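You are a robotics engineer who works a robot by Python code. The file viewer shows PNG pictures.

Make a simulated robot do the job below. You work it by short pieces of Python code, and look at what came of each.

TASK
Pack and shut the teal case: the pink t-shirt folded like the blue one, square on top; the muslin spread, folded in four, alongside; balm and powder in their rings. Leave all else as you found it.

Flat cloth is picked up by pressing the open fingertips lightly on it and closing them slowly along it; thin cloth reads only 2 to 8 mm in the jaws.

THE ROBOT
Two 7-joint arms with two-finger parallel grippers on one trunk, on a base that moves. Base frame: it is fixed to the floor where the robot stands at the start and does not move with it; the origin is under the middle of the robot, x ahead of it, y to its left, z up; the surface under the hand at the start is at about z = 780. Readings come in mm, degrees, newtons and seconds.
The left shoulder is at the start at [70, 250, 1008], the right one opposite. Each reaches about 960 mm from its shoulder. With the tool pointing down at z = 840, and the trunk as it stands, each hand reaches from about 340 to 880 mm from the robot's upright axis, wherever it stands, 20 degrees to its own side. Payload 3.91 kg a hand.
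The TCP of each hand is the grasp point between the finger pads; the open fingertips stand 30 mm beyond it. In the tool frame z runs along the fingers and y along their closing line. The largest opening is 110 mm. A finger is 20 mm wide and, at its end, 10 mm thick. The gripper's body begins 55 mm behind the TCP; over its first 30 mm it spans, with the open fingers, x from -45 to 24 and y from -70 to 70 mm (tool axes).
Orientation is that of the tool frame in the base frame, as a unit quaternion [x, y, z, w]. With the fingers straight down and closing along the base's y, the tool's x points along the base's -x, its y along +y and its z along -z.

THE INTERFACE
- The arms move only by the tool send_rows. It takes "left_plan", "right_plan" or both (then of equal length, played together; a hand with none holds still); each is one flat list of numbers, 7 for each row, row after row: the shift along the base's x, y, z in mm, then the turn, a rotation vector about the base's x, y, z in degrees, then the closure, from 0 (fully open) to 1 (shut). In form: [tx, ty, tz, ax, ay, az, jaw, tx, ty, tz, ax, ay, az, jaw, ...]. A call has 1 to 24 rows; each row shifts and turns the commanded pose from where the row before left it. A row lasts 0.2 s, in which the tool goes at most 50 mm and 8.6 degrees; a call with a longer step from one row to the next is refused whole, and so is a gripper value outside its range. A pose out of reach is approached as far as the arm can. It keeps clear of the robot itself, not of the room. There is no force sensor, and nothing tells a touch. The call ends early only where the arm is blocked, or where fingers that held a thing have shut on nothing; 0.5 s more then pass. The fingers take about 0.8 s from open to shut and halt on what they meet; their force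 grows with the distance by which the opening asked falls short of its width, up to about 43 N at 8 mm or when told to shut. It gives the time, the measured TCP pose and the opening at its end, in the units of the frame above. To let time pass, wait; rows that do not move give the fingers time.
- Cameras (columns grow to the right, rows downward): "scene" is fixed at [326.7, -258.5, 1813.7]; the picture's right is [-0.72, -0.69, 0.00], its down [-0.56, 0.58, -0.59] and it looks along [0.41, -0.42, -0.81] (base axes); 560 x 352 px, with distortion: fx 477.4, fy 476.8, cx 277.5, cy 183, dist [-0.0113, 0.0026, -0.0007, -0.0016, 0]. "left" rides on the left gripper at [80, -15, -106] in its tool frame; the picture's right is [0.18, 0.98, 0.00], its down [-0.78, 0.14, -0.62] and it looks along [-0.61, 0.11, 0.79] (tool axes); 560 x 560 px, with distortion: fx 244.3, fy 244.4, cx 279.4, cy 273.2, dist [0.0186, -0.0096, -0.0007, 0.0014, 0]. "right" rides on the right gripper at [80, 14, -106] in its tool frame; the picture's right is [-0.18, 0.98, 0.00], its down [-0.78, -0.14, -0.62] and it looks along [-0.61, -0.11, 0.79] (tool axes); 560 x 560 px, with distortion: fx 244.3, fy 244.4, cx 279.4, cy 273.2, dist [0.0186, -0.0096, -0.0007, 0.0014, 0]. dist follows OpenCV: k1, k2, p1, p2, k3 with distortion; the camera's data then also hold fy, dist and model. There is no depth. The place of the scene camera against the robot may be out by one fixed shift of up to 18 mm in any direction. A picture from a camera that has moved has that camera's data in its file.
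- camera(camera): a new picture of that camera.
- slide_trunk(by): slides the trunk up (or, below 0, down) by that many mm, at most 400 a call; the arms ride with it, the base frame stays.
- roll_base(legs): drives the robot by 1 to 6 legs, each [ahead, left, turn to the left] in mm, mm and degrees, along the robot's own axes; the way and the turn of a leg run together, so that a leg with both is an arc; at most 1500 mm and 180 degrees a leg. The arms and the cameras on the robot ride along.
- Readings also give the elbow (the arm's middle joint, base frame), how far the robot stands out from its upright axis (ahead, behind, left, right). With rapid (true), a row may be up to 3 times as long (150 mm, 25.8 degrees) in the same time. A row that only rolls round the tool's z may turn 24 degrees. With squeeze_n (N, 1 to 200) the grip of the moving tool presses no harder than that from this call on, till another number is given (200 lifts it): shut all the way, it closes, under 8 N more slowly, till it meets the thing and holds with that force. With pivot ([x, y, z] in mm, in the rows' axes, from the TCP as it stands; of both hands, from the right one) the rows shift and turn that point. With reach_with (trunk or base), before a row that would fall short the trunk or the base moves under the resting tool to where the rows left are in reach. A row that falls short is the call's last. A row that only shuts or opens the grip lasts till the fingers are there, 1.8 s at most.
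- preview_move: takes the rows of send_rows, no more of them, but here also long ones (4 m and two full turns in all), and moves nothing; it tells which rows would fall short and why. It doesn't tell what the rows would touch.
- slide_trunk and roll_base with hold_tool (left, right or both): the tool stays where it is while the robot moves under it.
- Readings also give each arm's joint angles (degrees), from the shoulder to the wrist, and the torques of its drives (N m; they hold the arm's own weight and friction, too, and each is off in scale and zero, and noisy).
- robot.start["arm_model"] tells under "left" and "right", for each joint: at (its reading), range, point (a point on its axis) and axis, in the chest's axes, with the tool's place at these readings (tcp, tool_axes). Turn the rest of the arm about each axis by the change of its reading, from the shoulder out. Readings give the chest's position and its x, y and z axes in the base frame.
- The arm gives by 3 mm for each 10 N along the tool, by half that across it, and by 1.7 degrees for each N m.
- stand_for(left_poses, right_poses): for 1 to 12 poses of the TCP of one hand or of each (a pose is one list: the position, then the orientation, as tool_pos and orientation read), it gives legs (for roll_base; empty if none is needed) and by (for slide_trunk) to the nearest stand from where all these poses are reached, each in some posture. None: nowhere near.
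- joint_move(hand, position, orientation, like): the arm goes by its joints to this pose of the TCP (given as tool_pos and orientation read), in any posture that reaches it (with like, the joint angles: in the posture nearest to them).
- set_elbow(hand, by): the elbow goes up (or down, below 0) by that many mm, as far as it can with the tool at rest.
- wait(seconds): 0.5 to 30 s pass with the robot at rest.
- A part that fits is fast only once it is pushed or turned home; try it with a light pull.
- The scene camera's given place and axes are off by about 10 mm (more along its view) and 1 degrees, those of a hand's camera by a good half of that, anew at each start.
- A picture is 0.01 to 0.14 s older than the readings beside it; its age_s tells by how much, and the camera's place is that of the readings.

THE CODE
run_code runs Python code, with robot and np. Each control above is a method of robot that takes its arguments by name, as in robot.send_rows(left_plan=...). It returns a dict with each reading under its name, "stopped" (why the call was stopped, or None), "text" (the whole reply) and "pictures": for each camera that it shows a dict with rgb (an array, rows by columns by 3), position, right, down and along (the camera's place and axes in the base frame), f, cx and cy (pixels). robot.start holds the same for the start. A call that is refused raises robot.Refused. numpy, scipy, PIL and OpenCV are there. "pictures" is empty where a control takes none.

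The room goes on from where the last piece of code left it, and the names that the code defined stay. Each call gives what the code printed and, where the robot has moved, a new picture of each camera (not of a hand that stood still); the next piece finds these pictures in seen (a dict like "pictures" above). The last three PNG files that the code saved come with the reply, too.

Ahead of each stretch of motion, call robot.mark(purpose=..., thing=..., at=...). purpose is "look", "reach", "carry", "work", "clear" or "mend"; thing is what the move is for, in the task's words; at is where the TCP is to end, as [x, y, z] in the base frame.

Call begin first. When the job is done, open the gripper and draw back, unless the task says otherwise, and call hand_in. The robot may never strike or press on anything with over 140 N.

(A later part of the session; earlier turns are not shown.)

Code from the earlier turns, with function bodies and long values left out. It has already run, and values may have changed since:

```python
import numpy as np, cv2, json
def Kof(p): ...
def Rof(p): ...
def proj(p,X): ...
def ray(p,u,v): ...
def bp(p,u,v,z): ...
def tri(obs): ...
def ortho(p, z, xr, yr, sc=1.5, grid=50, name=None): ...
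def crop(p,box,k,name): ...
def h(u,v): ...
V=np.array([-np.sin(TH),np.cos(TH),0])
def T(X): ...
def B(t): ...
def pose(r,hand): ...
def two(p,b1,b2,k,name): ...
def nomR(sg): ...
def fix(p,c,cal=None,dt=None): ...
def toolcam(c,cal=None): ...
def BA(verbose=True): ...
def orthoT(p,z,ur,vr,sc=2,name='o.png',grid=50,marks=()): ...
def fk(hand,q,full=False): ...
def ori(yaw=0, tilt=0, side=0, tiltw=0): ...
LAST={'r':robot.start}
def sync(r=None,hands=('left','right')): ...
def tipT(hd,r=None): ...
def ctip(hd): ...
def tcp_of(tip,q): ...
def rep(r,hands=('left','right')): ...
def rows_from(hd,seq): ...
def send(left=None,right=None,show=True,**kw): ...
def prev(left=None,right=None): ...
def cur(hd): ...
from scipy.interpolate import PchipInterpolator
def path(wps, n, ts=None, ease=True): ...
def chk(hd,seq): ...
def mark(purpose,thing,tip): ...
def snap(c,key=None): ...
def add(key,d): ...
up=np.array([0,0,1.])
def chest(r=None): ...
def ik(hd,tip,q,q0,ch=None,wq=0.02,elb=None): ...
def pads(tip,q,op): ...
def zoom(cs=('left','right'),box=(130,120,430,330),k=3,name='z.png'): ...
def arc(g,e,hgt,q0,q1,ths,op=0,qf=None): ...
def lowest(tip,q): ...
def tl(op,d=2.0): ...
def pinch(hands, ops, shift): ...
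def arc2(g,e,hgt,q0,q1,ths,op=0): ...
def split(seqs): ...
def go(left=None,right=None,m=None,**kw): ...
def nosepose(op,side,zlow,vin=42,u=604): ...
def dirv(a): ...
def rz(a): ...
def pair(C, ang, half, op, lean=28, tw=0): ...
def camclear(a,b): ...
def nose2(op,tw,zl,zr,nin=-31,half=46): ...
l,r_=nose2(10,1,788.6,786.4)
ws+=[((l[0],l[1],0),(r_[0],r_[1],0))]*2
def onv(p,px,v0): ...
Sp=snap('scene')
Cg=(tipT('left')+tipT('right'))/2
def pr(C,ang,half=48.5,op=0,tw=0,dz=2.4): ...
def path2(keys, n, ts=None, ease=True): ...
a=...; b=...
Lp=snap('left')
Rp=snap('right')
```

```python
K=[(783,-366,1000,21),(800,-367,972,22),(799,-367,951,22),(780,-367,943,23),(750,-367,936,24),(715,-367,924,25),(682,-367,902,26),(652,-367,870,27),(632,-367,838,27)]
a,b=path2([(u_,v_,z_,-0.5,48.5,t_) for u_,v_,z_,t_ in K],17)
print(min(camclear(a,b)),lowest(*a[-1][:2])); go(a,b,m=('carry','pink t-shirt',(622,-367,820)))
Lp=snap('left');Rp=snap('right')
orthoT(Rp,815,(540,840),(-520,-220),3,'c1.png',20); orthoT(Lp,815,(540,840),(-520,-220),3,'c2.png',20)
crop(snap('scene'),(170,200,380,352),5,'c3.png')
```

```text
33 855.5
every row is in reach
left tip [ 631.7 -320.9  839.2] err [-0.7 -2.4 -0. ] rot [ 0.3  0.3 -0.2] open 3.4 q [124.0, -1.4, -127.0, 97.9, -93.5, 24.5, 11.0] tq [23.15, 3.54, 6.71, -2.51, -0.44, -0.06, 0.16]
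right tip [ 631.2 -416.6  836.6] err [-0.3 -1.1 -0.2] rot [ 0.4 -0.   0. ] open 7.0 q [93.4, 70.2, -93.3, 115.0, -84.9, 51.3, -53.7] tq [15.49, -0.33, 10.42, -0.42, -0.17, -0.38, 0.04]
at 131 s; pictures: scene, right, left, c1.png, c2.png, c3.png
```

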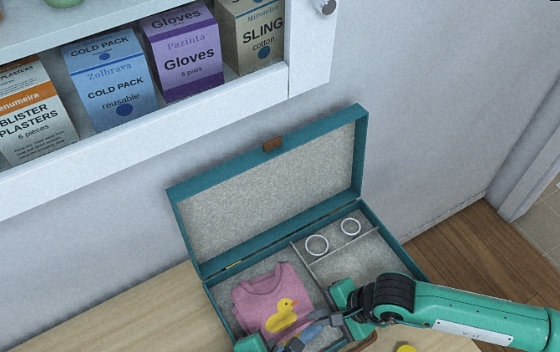

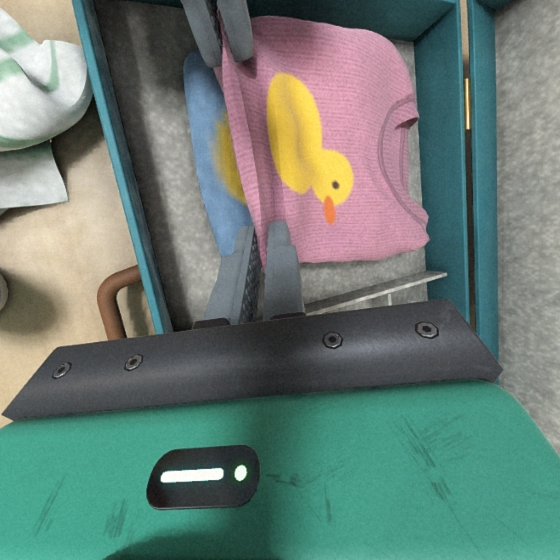

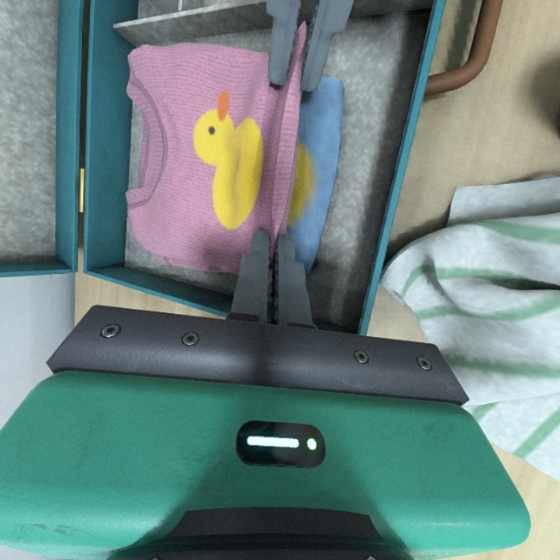

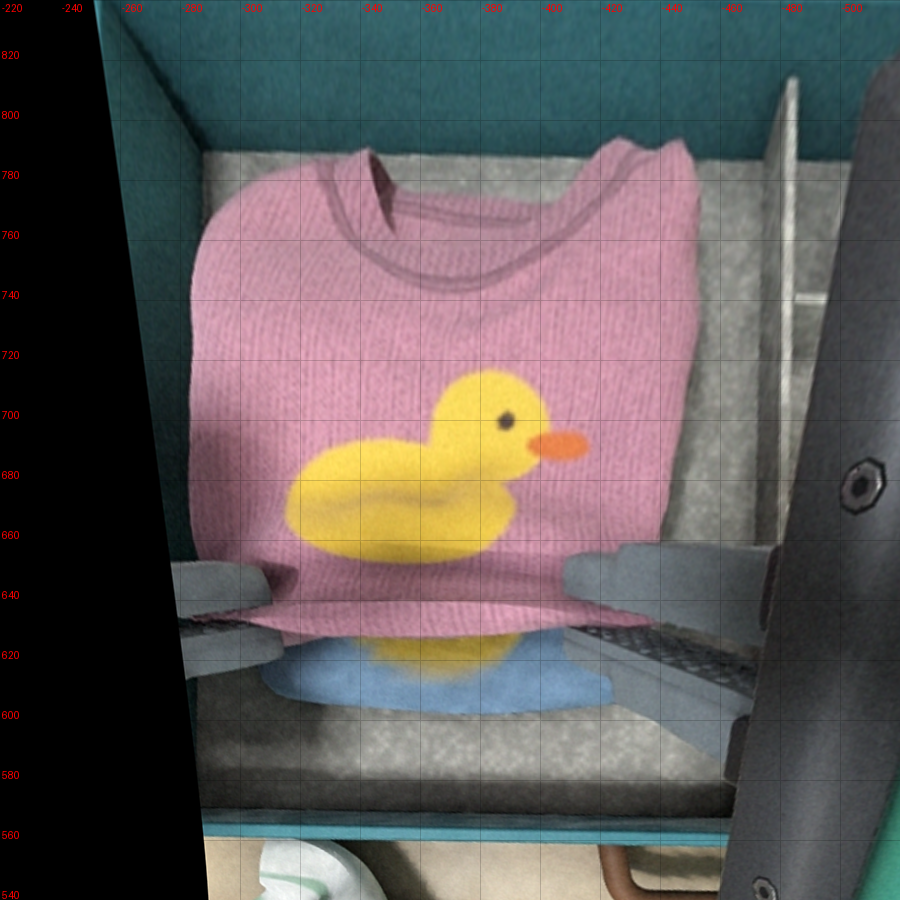

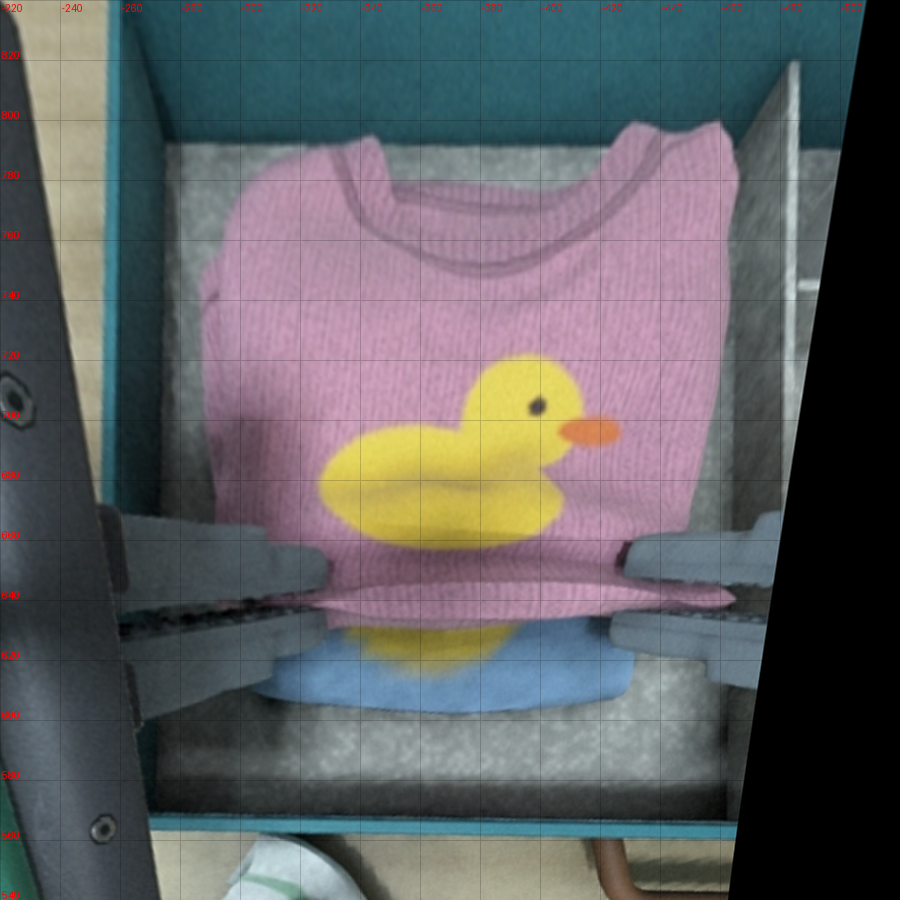

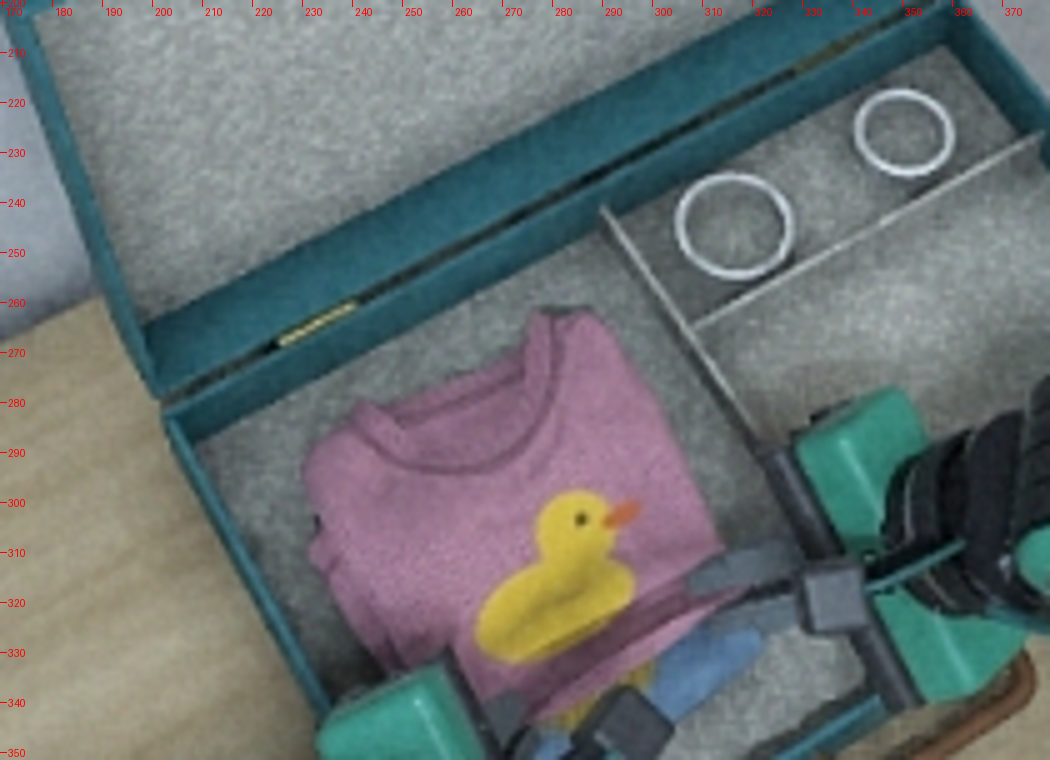

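```python
a,b=path2([(632,-367,838,-0.5,48.5,27),(620,-365,828,-0.5,48.5,27),(614,-364,820,-0.5,48.5,25)],4)
for u_,z_,t_,o_ in[(611,818,20,14),(607,817,14,14),(602,816,8,14),(598,817,4,14),(596,826,2,16)]:
    l,r_=pr((u_,-364,z_),-0.5,48.5,op=o_,tw=t_); a.append(l); b.append(r_)
print(min(camclear(a,b)),lowest(*a[3][:2]),lowest(*b[3][:2]))
go(a,b,m=('carry','pink t-shirt',(614,-364,820)),show=False)
a=path([cur('left'),(cur('left')[0]+[0,4,35],cur('left')[1],18),((600,-255,915),ori(80,-22),30),((560,-170,960),ori(55,-12),36)],10,ts=[0,1,3,5])
b=path([cur('right'),(cur('right')[0]+[0,-4,35],cur('right')[1],18),((610,-440,915),ori(-80,-22),30),((590,-430,960),ori(-55,-12),36)],10,ts=[0,1,3,5])
print(camclear(a,b)); go(a,b,m=('clear','pink t-shirt',(590,-430,960)))
Lp=snap('left');Rp=snap('right')
orthoT(Rp,818,(540,840),(-520,-220),3,'c1.png',20); crop(snap('scene'),(170,200,380,352),5,'c3.png')
```

```text
33 840.5 838.1
every row is in reach
[34, 38, 40, 48, 64, 72, 73, 78, 85, 91]
every row is in reach
left tip [ 559.7 -171.3  959.7] err [-0.3 -1.3 -0.3] rot [ 0.2  0.1 -0. ] open 36.9 q [119.4, 18.5, -102.2, 94.4, -52.8, 79.0, -53.7] tq [23.57, 0.93, 11.24, -2.31, 0.02, -0.13, 0.1]
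right tip [ 590.2 -431.7  959.8] err [ 0.2 -1.7 -0.2] rot [ 0.2 -0.2  0.1] open 34.3 q [108.6, 54.3, -89.9, 98.0, -65.0, 100.9, -78.0] tq [19.64, -4.77, 10.18, -1.31, 0.15, -0.12, 0.14]
at 137 s; pictures: scene, right, left, c1.png, c3.png
```

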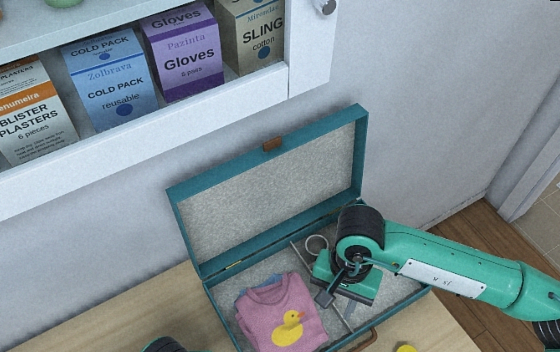

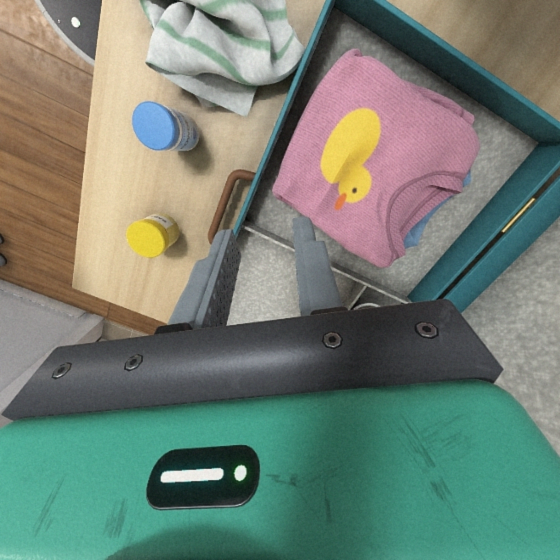

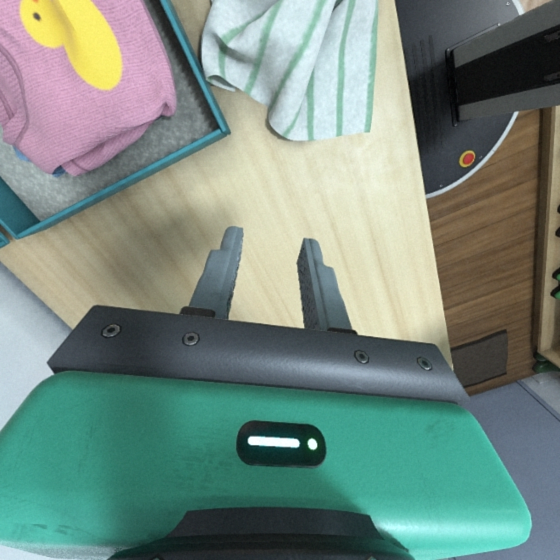

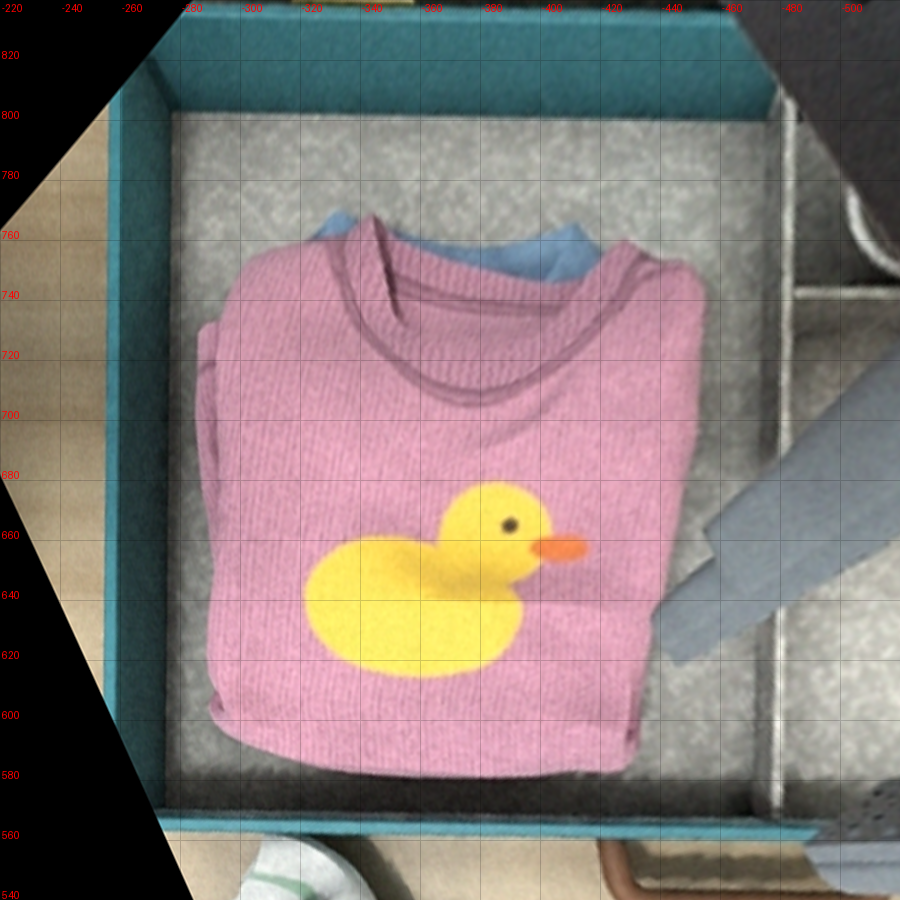

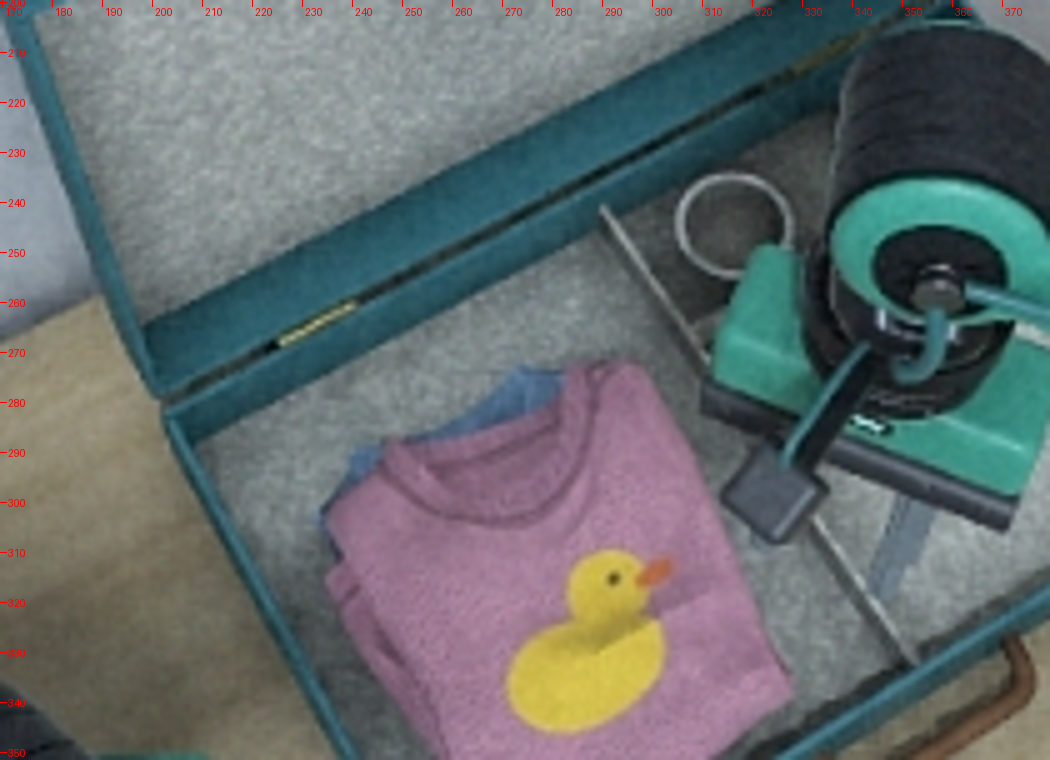

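```python
Sp=snap('scene')
def avg(c,n=4):
    p=snap(c); p['rgb']=np.mean([p['rgb'].astype(float)]+[robot.camera(camera=c)['pictures'][c]['rgb'].astype(float) for i in range(n-1)],0).round().astype(np.uint8); return p
Rp=avg('right');Lp=avg('left'); M1=(Lp,Rp)
for nm,o in [('eye',[(Rp,354.5,190),(Lp,36,3),(Sp,292.2,315.3)]),('beak',[(Rp,337,211),(Sp,304.3,312.3)]),('neckR',[(Rp,406,255),(Sp,283,273)]),('neckfront',[(Rp,387,205),(Sp,270,304)]),('noseR',[(Rp,273,193),(Sp,328,337.5)])]:
    X,e=tri(o); print(nm,T(X),e)
crop(Rp,(120,0,330,130),6,'c1.png'); crop(Lp,(185,0,395,150),6,'c2.png')
```

```text
eye [ 658.9 -388.3  836.3] [array([-0. , -1.4]), array([-2.4,  5.1]), array([2. , 0.6])]
beak [ 663.6 -418.8  803.7] [array([-0.1, -0. ]), array([-0., -0.])]
neckR [ 763.  -426.9  815.6] [array([ 0.1, -1.3]), array([ 0.4, -0.6])]
neckfront [ 760.7 -388.7  688.5] [array([-0.9, -1.5]), array([-0. , -1.2])]
noseR [ 586.6 -427.7  822.3] [array([ 1.1, -0.9]), array([ 0.7, -0.1])]
at 137 s; pictures: c1.png, c2.png
```

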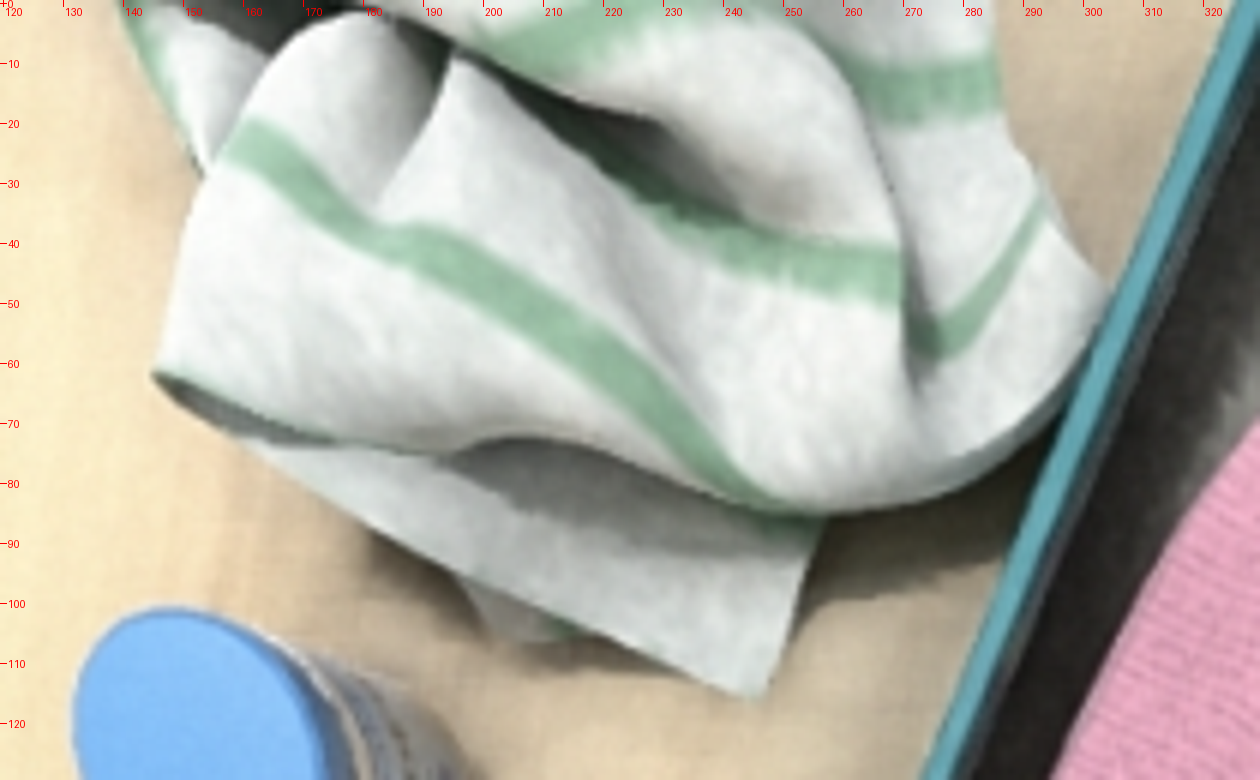

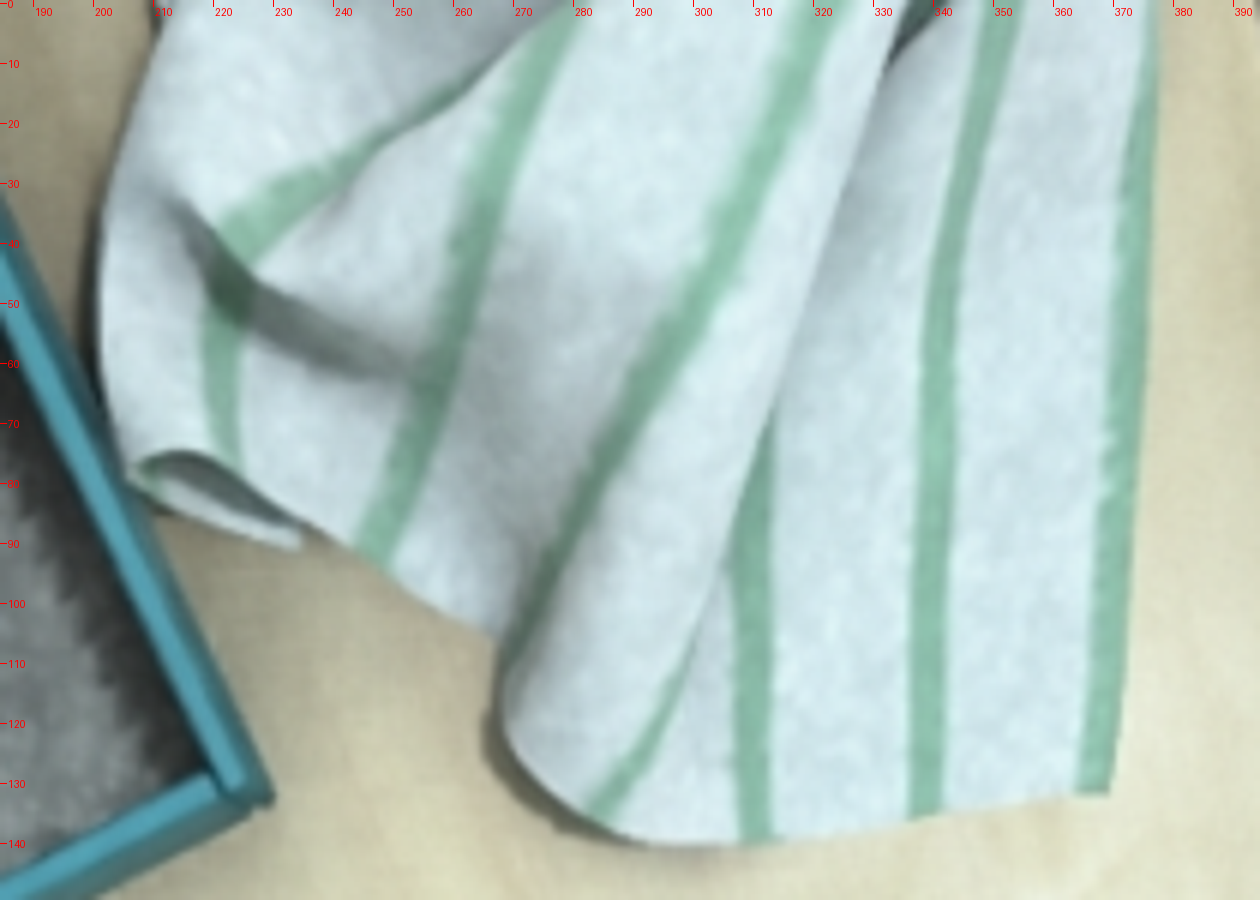

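```python
qS=ori(-2,0); s0=np.array([716,-372,815.])
b=path([cur('right'),((680,-385,900),ori(-22,-4),75),(s0+30*up,qS,88)],9)+[(s0+z*up,qS,88) for z in(16,6,0)]
b+=[(s0+np.array([22*s,2*s,0]),ori(-2+4*s,0),88) for s in(0.15,0.35,0.6,0.85,1,1)]
eA=np.array([0.958,-0.287,0]); nA=np.array([0.287,0.958,0]); A0=np.array([419.5,-189,0])
gA=A0+13*eA-19*nA; qA=ori(163.3,0)
a=path([cur('left'),((480,-190,900),ori(115,-4),30),(gA+850*up,qA,24)],18)
go(a,b,m=('work','pink t-shirt',s0+[22,2,0]))
crop(snap('scene'),(170,200,380,352),4,'c3.png'); orthoT(snap('left'),784,(370,560),(-330,-140),4,'c1.png',10,pads(gA+783*up,qA,24))
```

```text
every row is in reach
left tip [ 426.4 -213.   849.5] err [-0.1 -2.1 -0.5] rot [0.  0.1 0.2] open 24.7 q [141.7, -3.8, -124.3, 114.8, -41.6, 46.7, 65.6] tq [16.57, 5.1, 5.2, -3.04, -0.25, -0.04, 0.04]
right tip [ 737.7 -371.5  815. ] err [-0.3 -1.5  0. ] rot [0.2 0.1 0.1] open 88.1 q [94.9, 34.5, -93.5, 77.4, -85.9, 90.0, -140.0] tq [25.59, -1.38, 9.61, 0.1, -0.21, -0.28, 0.18]
at 141 s; pictures: scene, right, left, c3.png, c1.png
```

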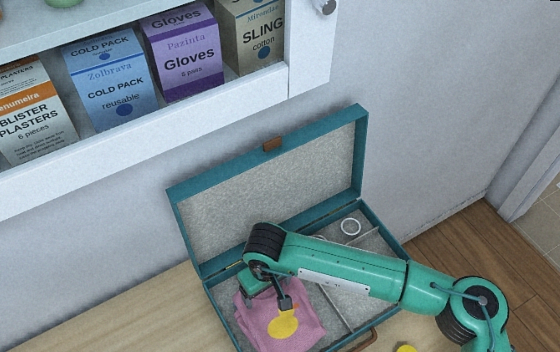

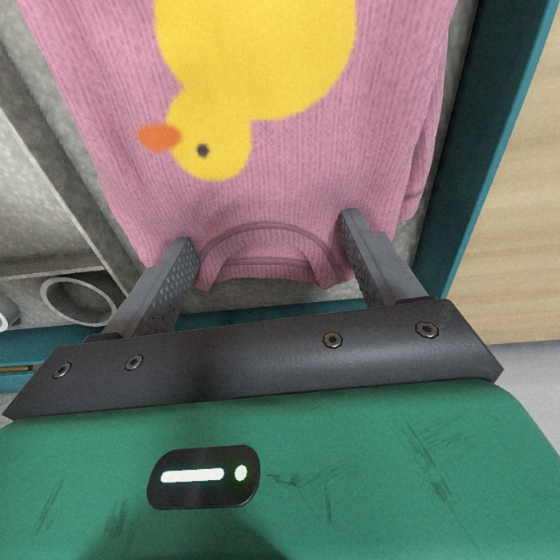

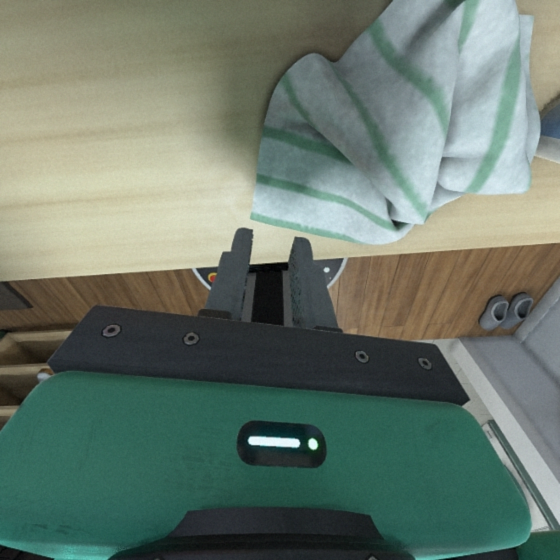

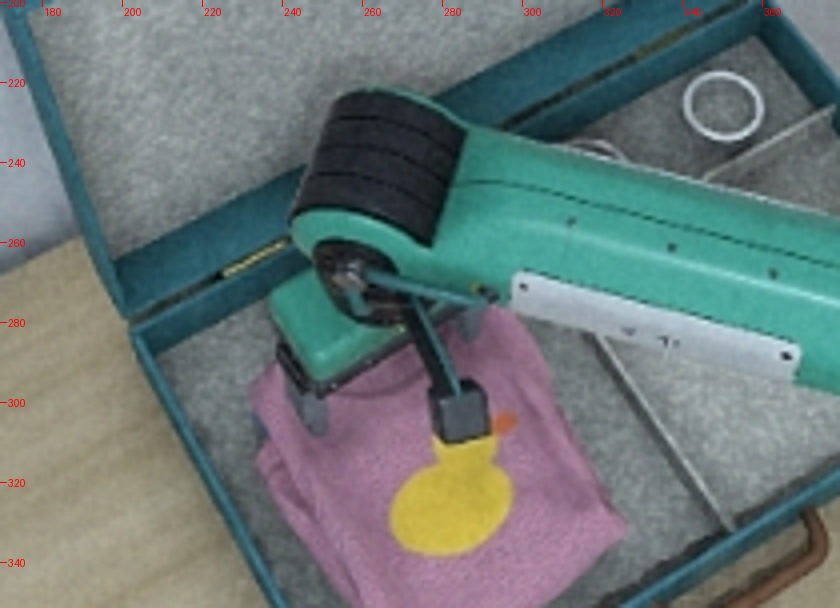

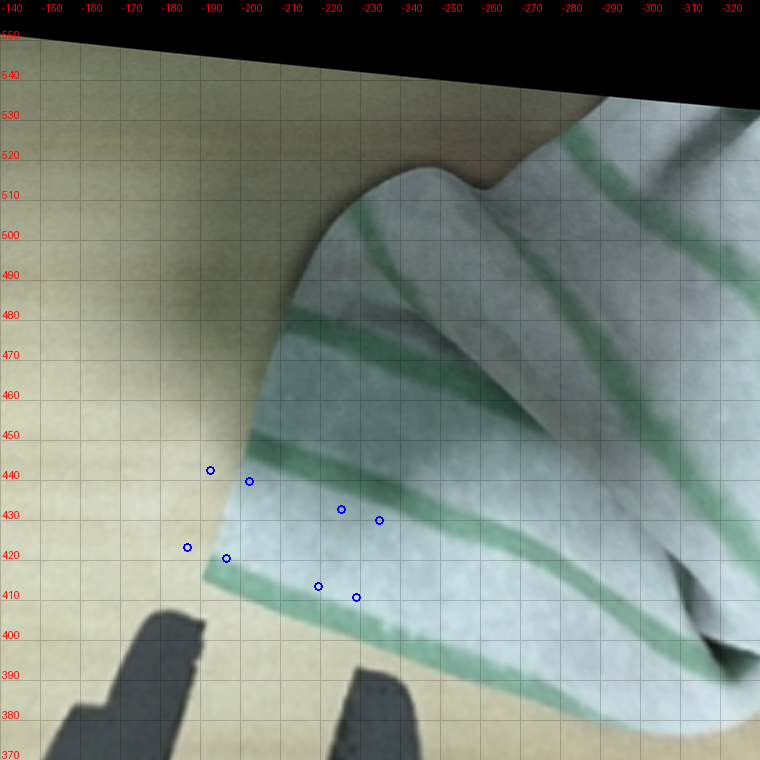

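```python
gA=np.array([415.5,-190.5,0])+13*eA-19.5*nA+[0,1.5,781.]
a=path([cur('left'),(gA+16*up,qA,24)],5)+[(gA+z*up,qA,24) for z in(8,3,0,0)]
c0=cur('right')
b=path([c0,(c0[0]+[0,0,40],c0[1],88),((690,-410,950),ori(-15,0),50)],9,ts=[0,1.3,3])
go(a,b,m=('reach','muslin',gA))
mark('work','muslin',gA); pinch(('left',),[20,16,12,0,0],{'left':-0.3*nA})
zoom(('left',),box=(170,130,400,300),k=3); orthoT(snap('right'),818,(540,840),(-520,-220),3,'c1.png',20); crop(snap('scene'),(170,200,380,352),4,'c3.png')
```

```text
every row is in reach
left tip [ 421.9 -213.1  783.9] err [-0.4 -1.7  2.9] rot [-0.1  0.1  0.2] open 24.7 q [137.7, -9.6, -129.6, 116.1, -46.2, 37.5, 69.3] tq [13.89, 4.59, 2.17, -1.83, -0.53, 0.18, 0.09]
right tip [ 690.4 -411.4  950.2] err [ 0.4 -1.4  0.2] rot [ 0.   0.  -0.2] open 50.4 q [106.1, 41.1, -90.3, 83.6, -79.1, 101.4, -122.1] tq [23.81, -2.36, 9.7, -1.12, -0.12, 0.06, 0.11]
left press 2.9
left tip [ 421.1 -217.7  783.9] err [ 0.5 -0.6  2.3] rot [-0. -0.  0.] open 2.3 q [137.7, -10.3, -129.1, 115.5, -45.9, 37.8, 69.5] tq [14.69, 3.54, 4.28, -1.61, -0.07, -0.44, 0.18]
at 145 s; pictures: scene, right, left, z.png, c1.png, c3.png
```

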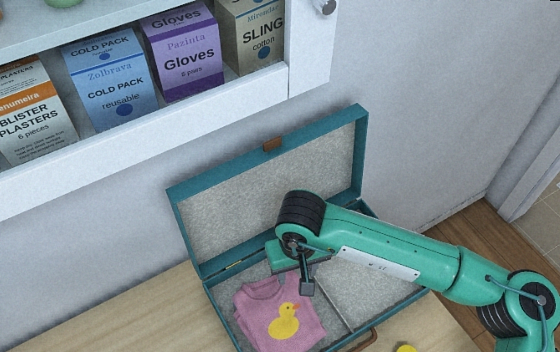

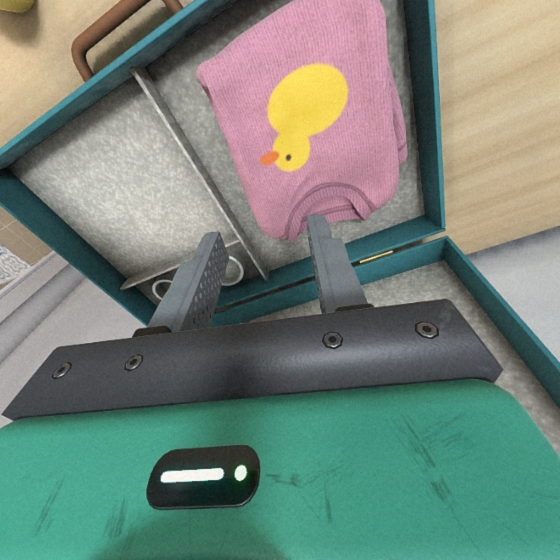

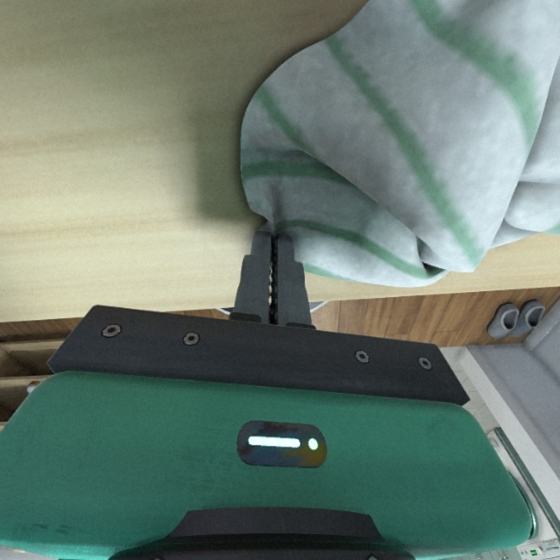

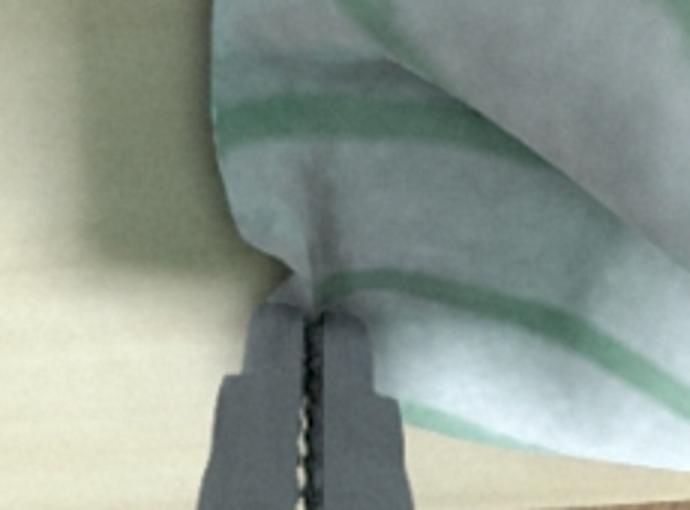

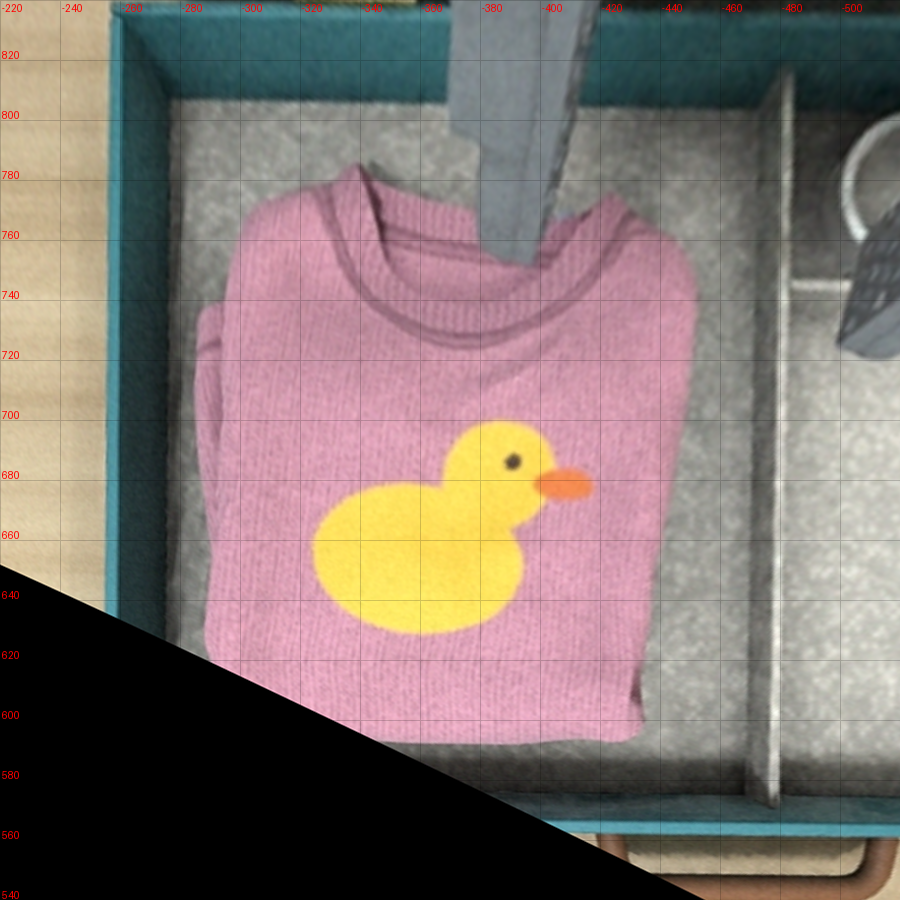

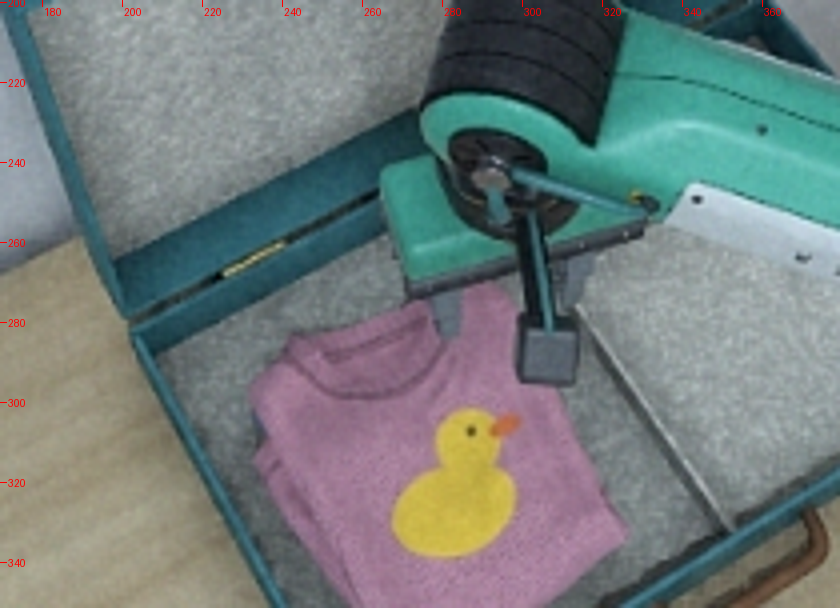

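```python
c0=cur('left')
a=path([c0,(c0[0]+[6,14,45],ori(160,0),0),((490,-90,900),ori(138,-4),0),((570,0,1020),ori(108,-10),0),((600,30,1170),ori(90,-20),0)],20)
b=path([cur('right'),((640,-350,970),ori(-50,-25),44),((600,-215,935),ori(-90,-62),44)],20)
print(lowest(*b[-1][:2]))
go(a,b,m=('work','muslin',(600,30,1170)))
robot.wait(seconds=0.5)
Lp=avg('left');Rp=avg('right'); crop(Lp,(120,0,440,330),3,'c1.png'); crop(Rp,(100,0,460,330),3,'c2.png')
```

```text
935.2
every row is in reach
left tip [ 600.    29.1 1170.2] err [ 0.  -0.9  0.2] rot [-0.  0.  0.] open 2.1 q [139.8, 37.6, -109.3, 82.1, -39.3, 93.5, -43.0] tq [19.4, -4.72, 9.18, -2.72, 0.03, -0.38, 0.12]
right tip [ 600.2 -216.1  935.3] err [ 0.2 -1.1  0.3] rot [ 0.2  0.  -0. ] open 44.5 q [89.8, 52.4, -84.8, 107.4, -44.2, 47.5, -52.2] tq [19.72, -1.21, 11.15, 0.03, 0.47, -0.48, 0.05]
at 151 s; pictures: scene, right, left, c1.png, c2.png
```

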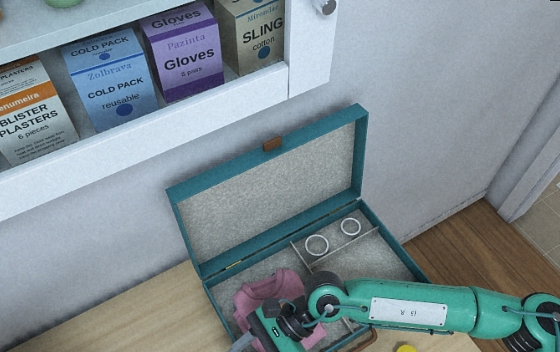

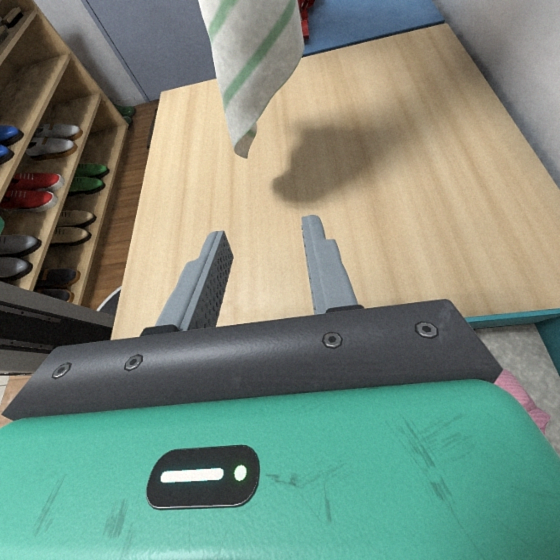

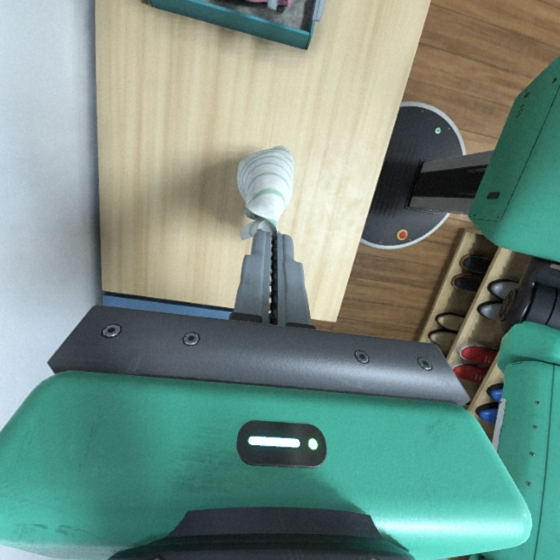

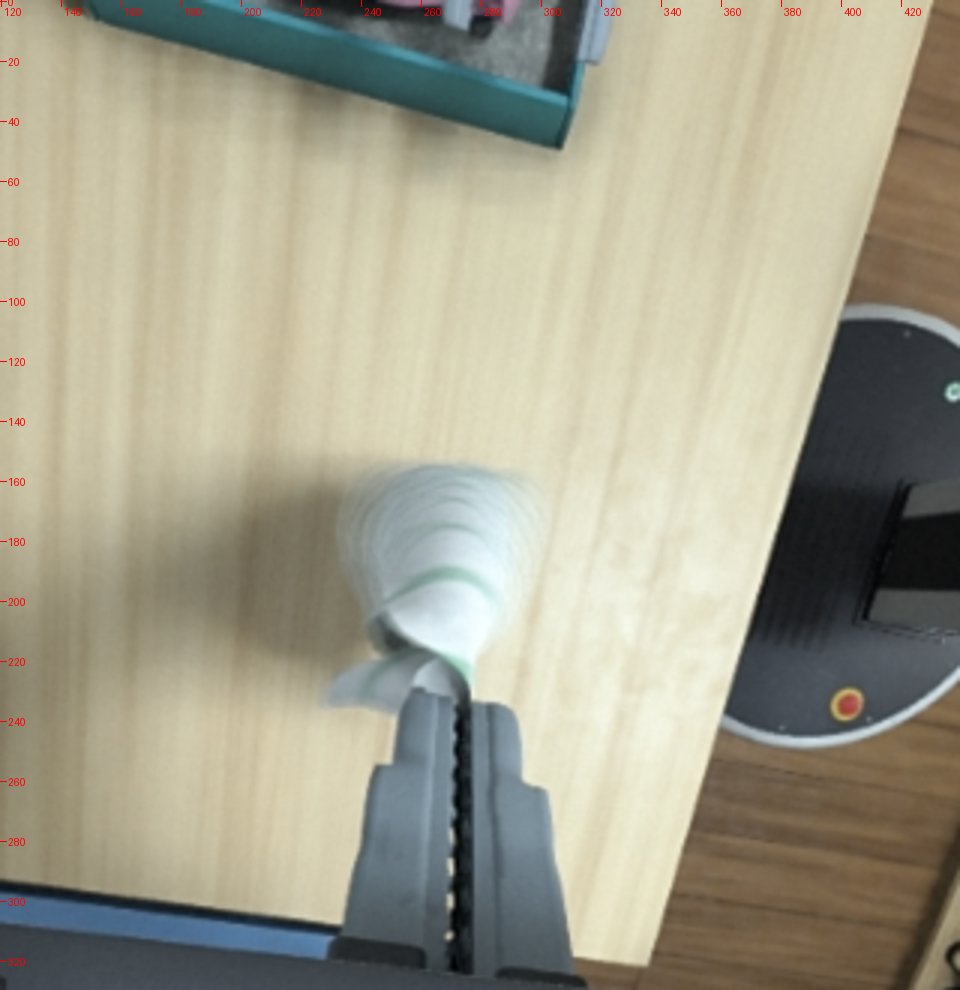

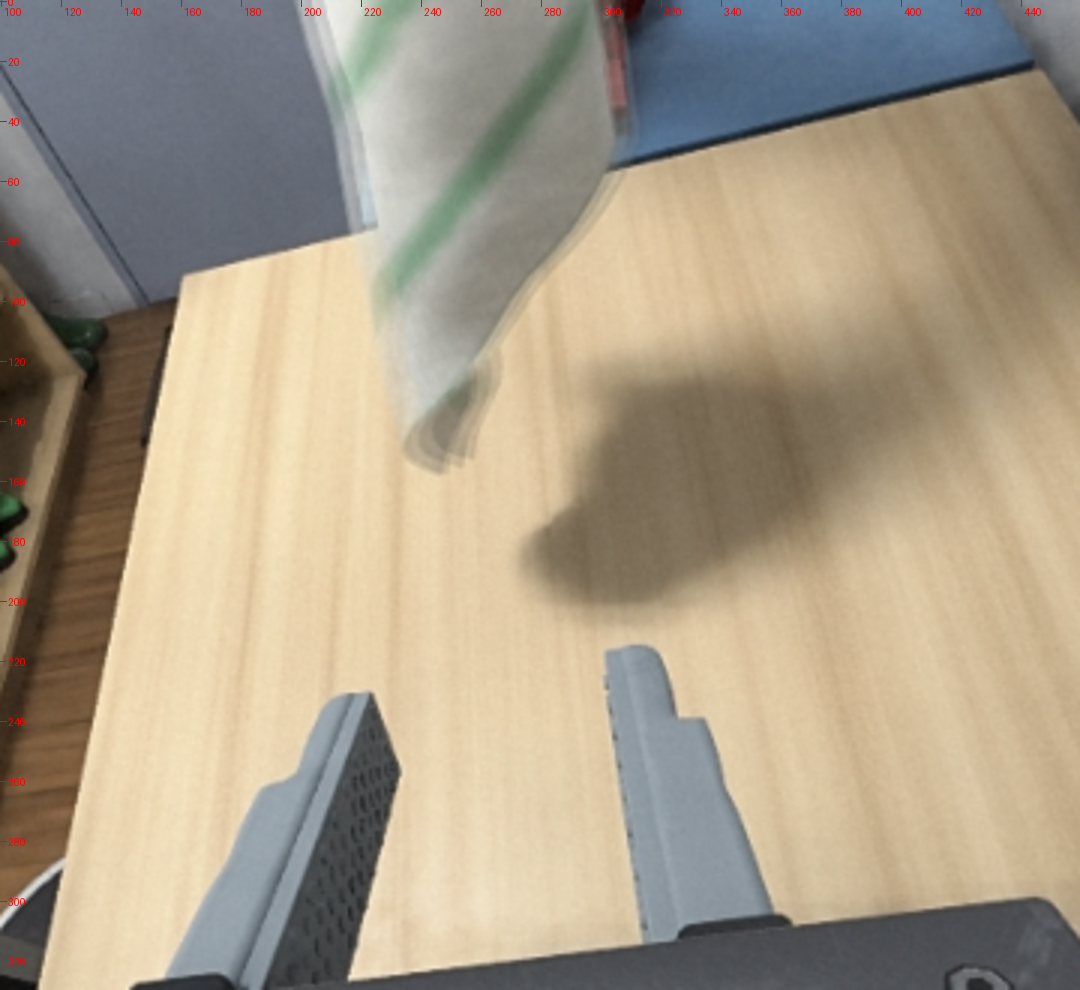

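```python
r=robot.wait(seconds=2); LAST['r']=r
Lp=snap('left');Rp=snap('right'); crop(Lp,(210,130,320,260),8,'c1.png'); crop(Rp,(170,0,340,180),6,'c2.png')
print(T(Lp['position']),T(Rp['position']))
for z in(1170,1000,950,900,850,800): print(z,proj(Rp,B([600,30,z])),proj(Lp,B([600,30,z])))
```

```text
[ 610.9   -1.1 1324.8] [ 621.5 -295.1 1057.5]
1170 [-1000. -1000.] [269.8 245.5]
1000 [226.8 -82.9] [264.9 218.5]
950 [244.9   4.1] [264.3 215.1]
900 [257.6  65.7] [263.8 212.5]
850 [266.7 110.2] [263.5 210.4]
800 [273.6 143.5] [263.2 208.7]
at 154 s; pictures: scene, c1.png, c2.png
```

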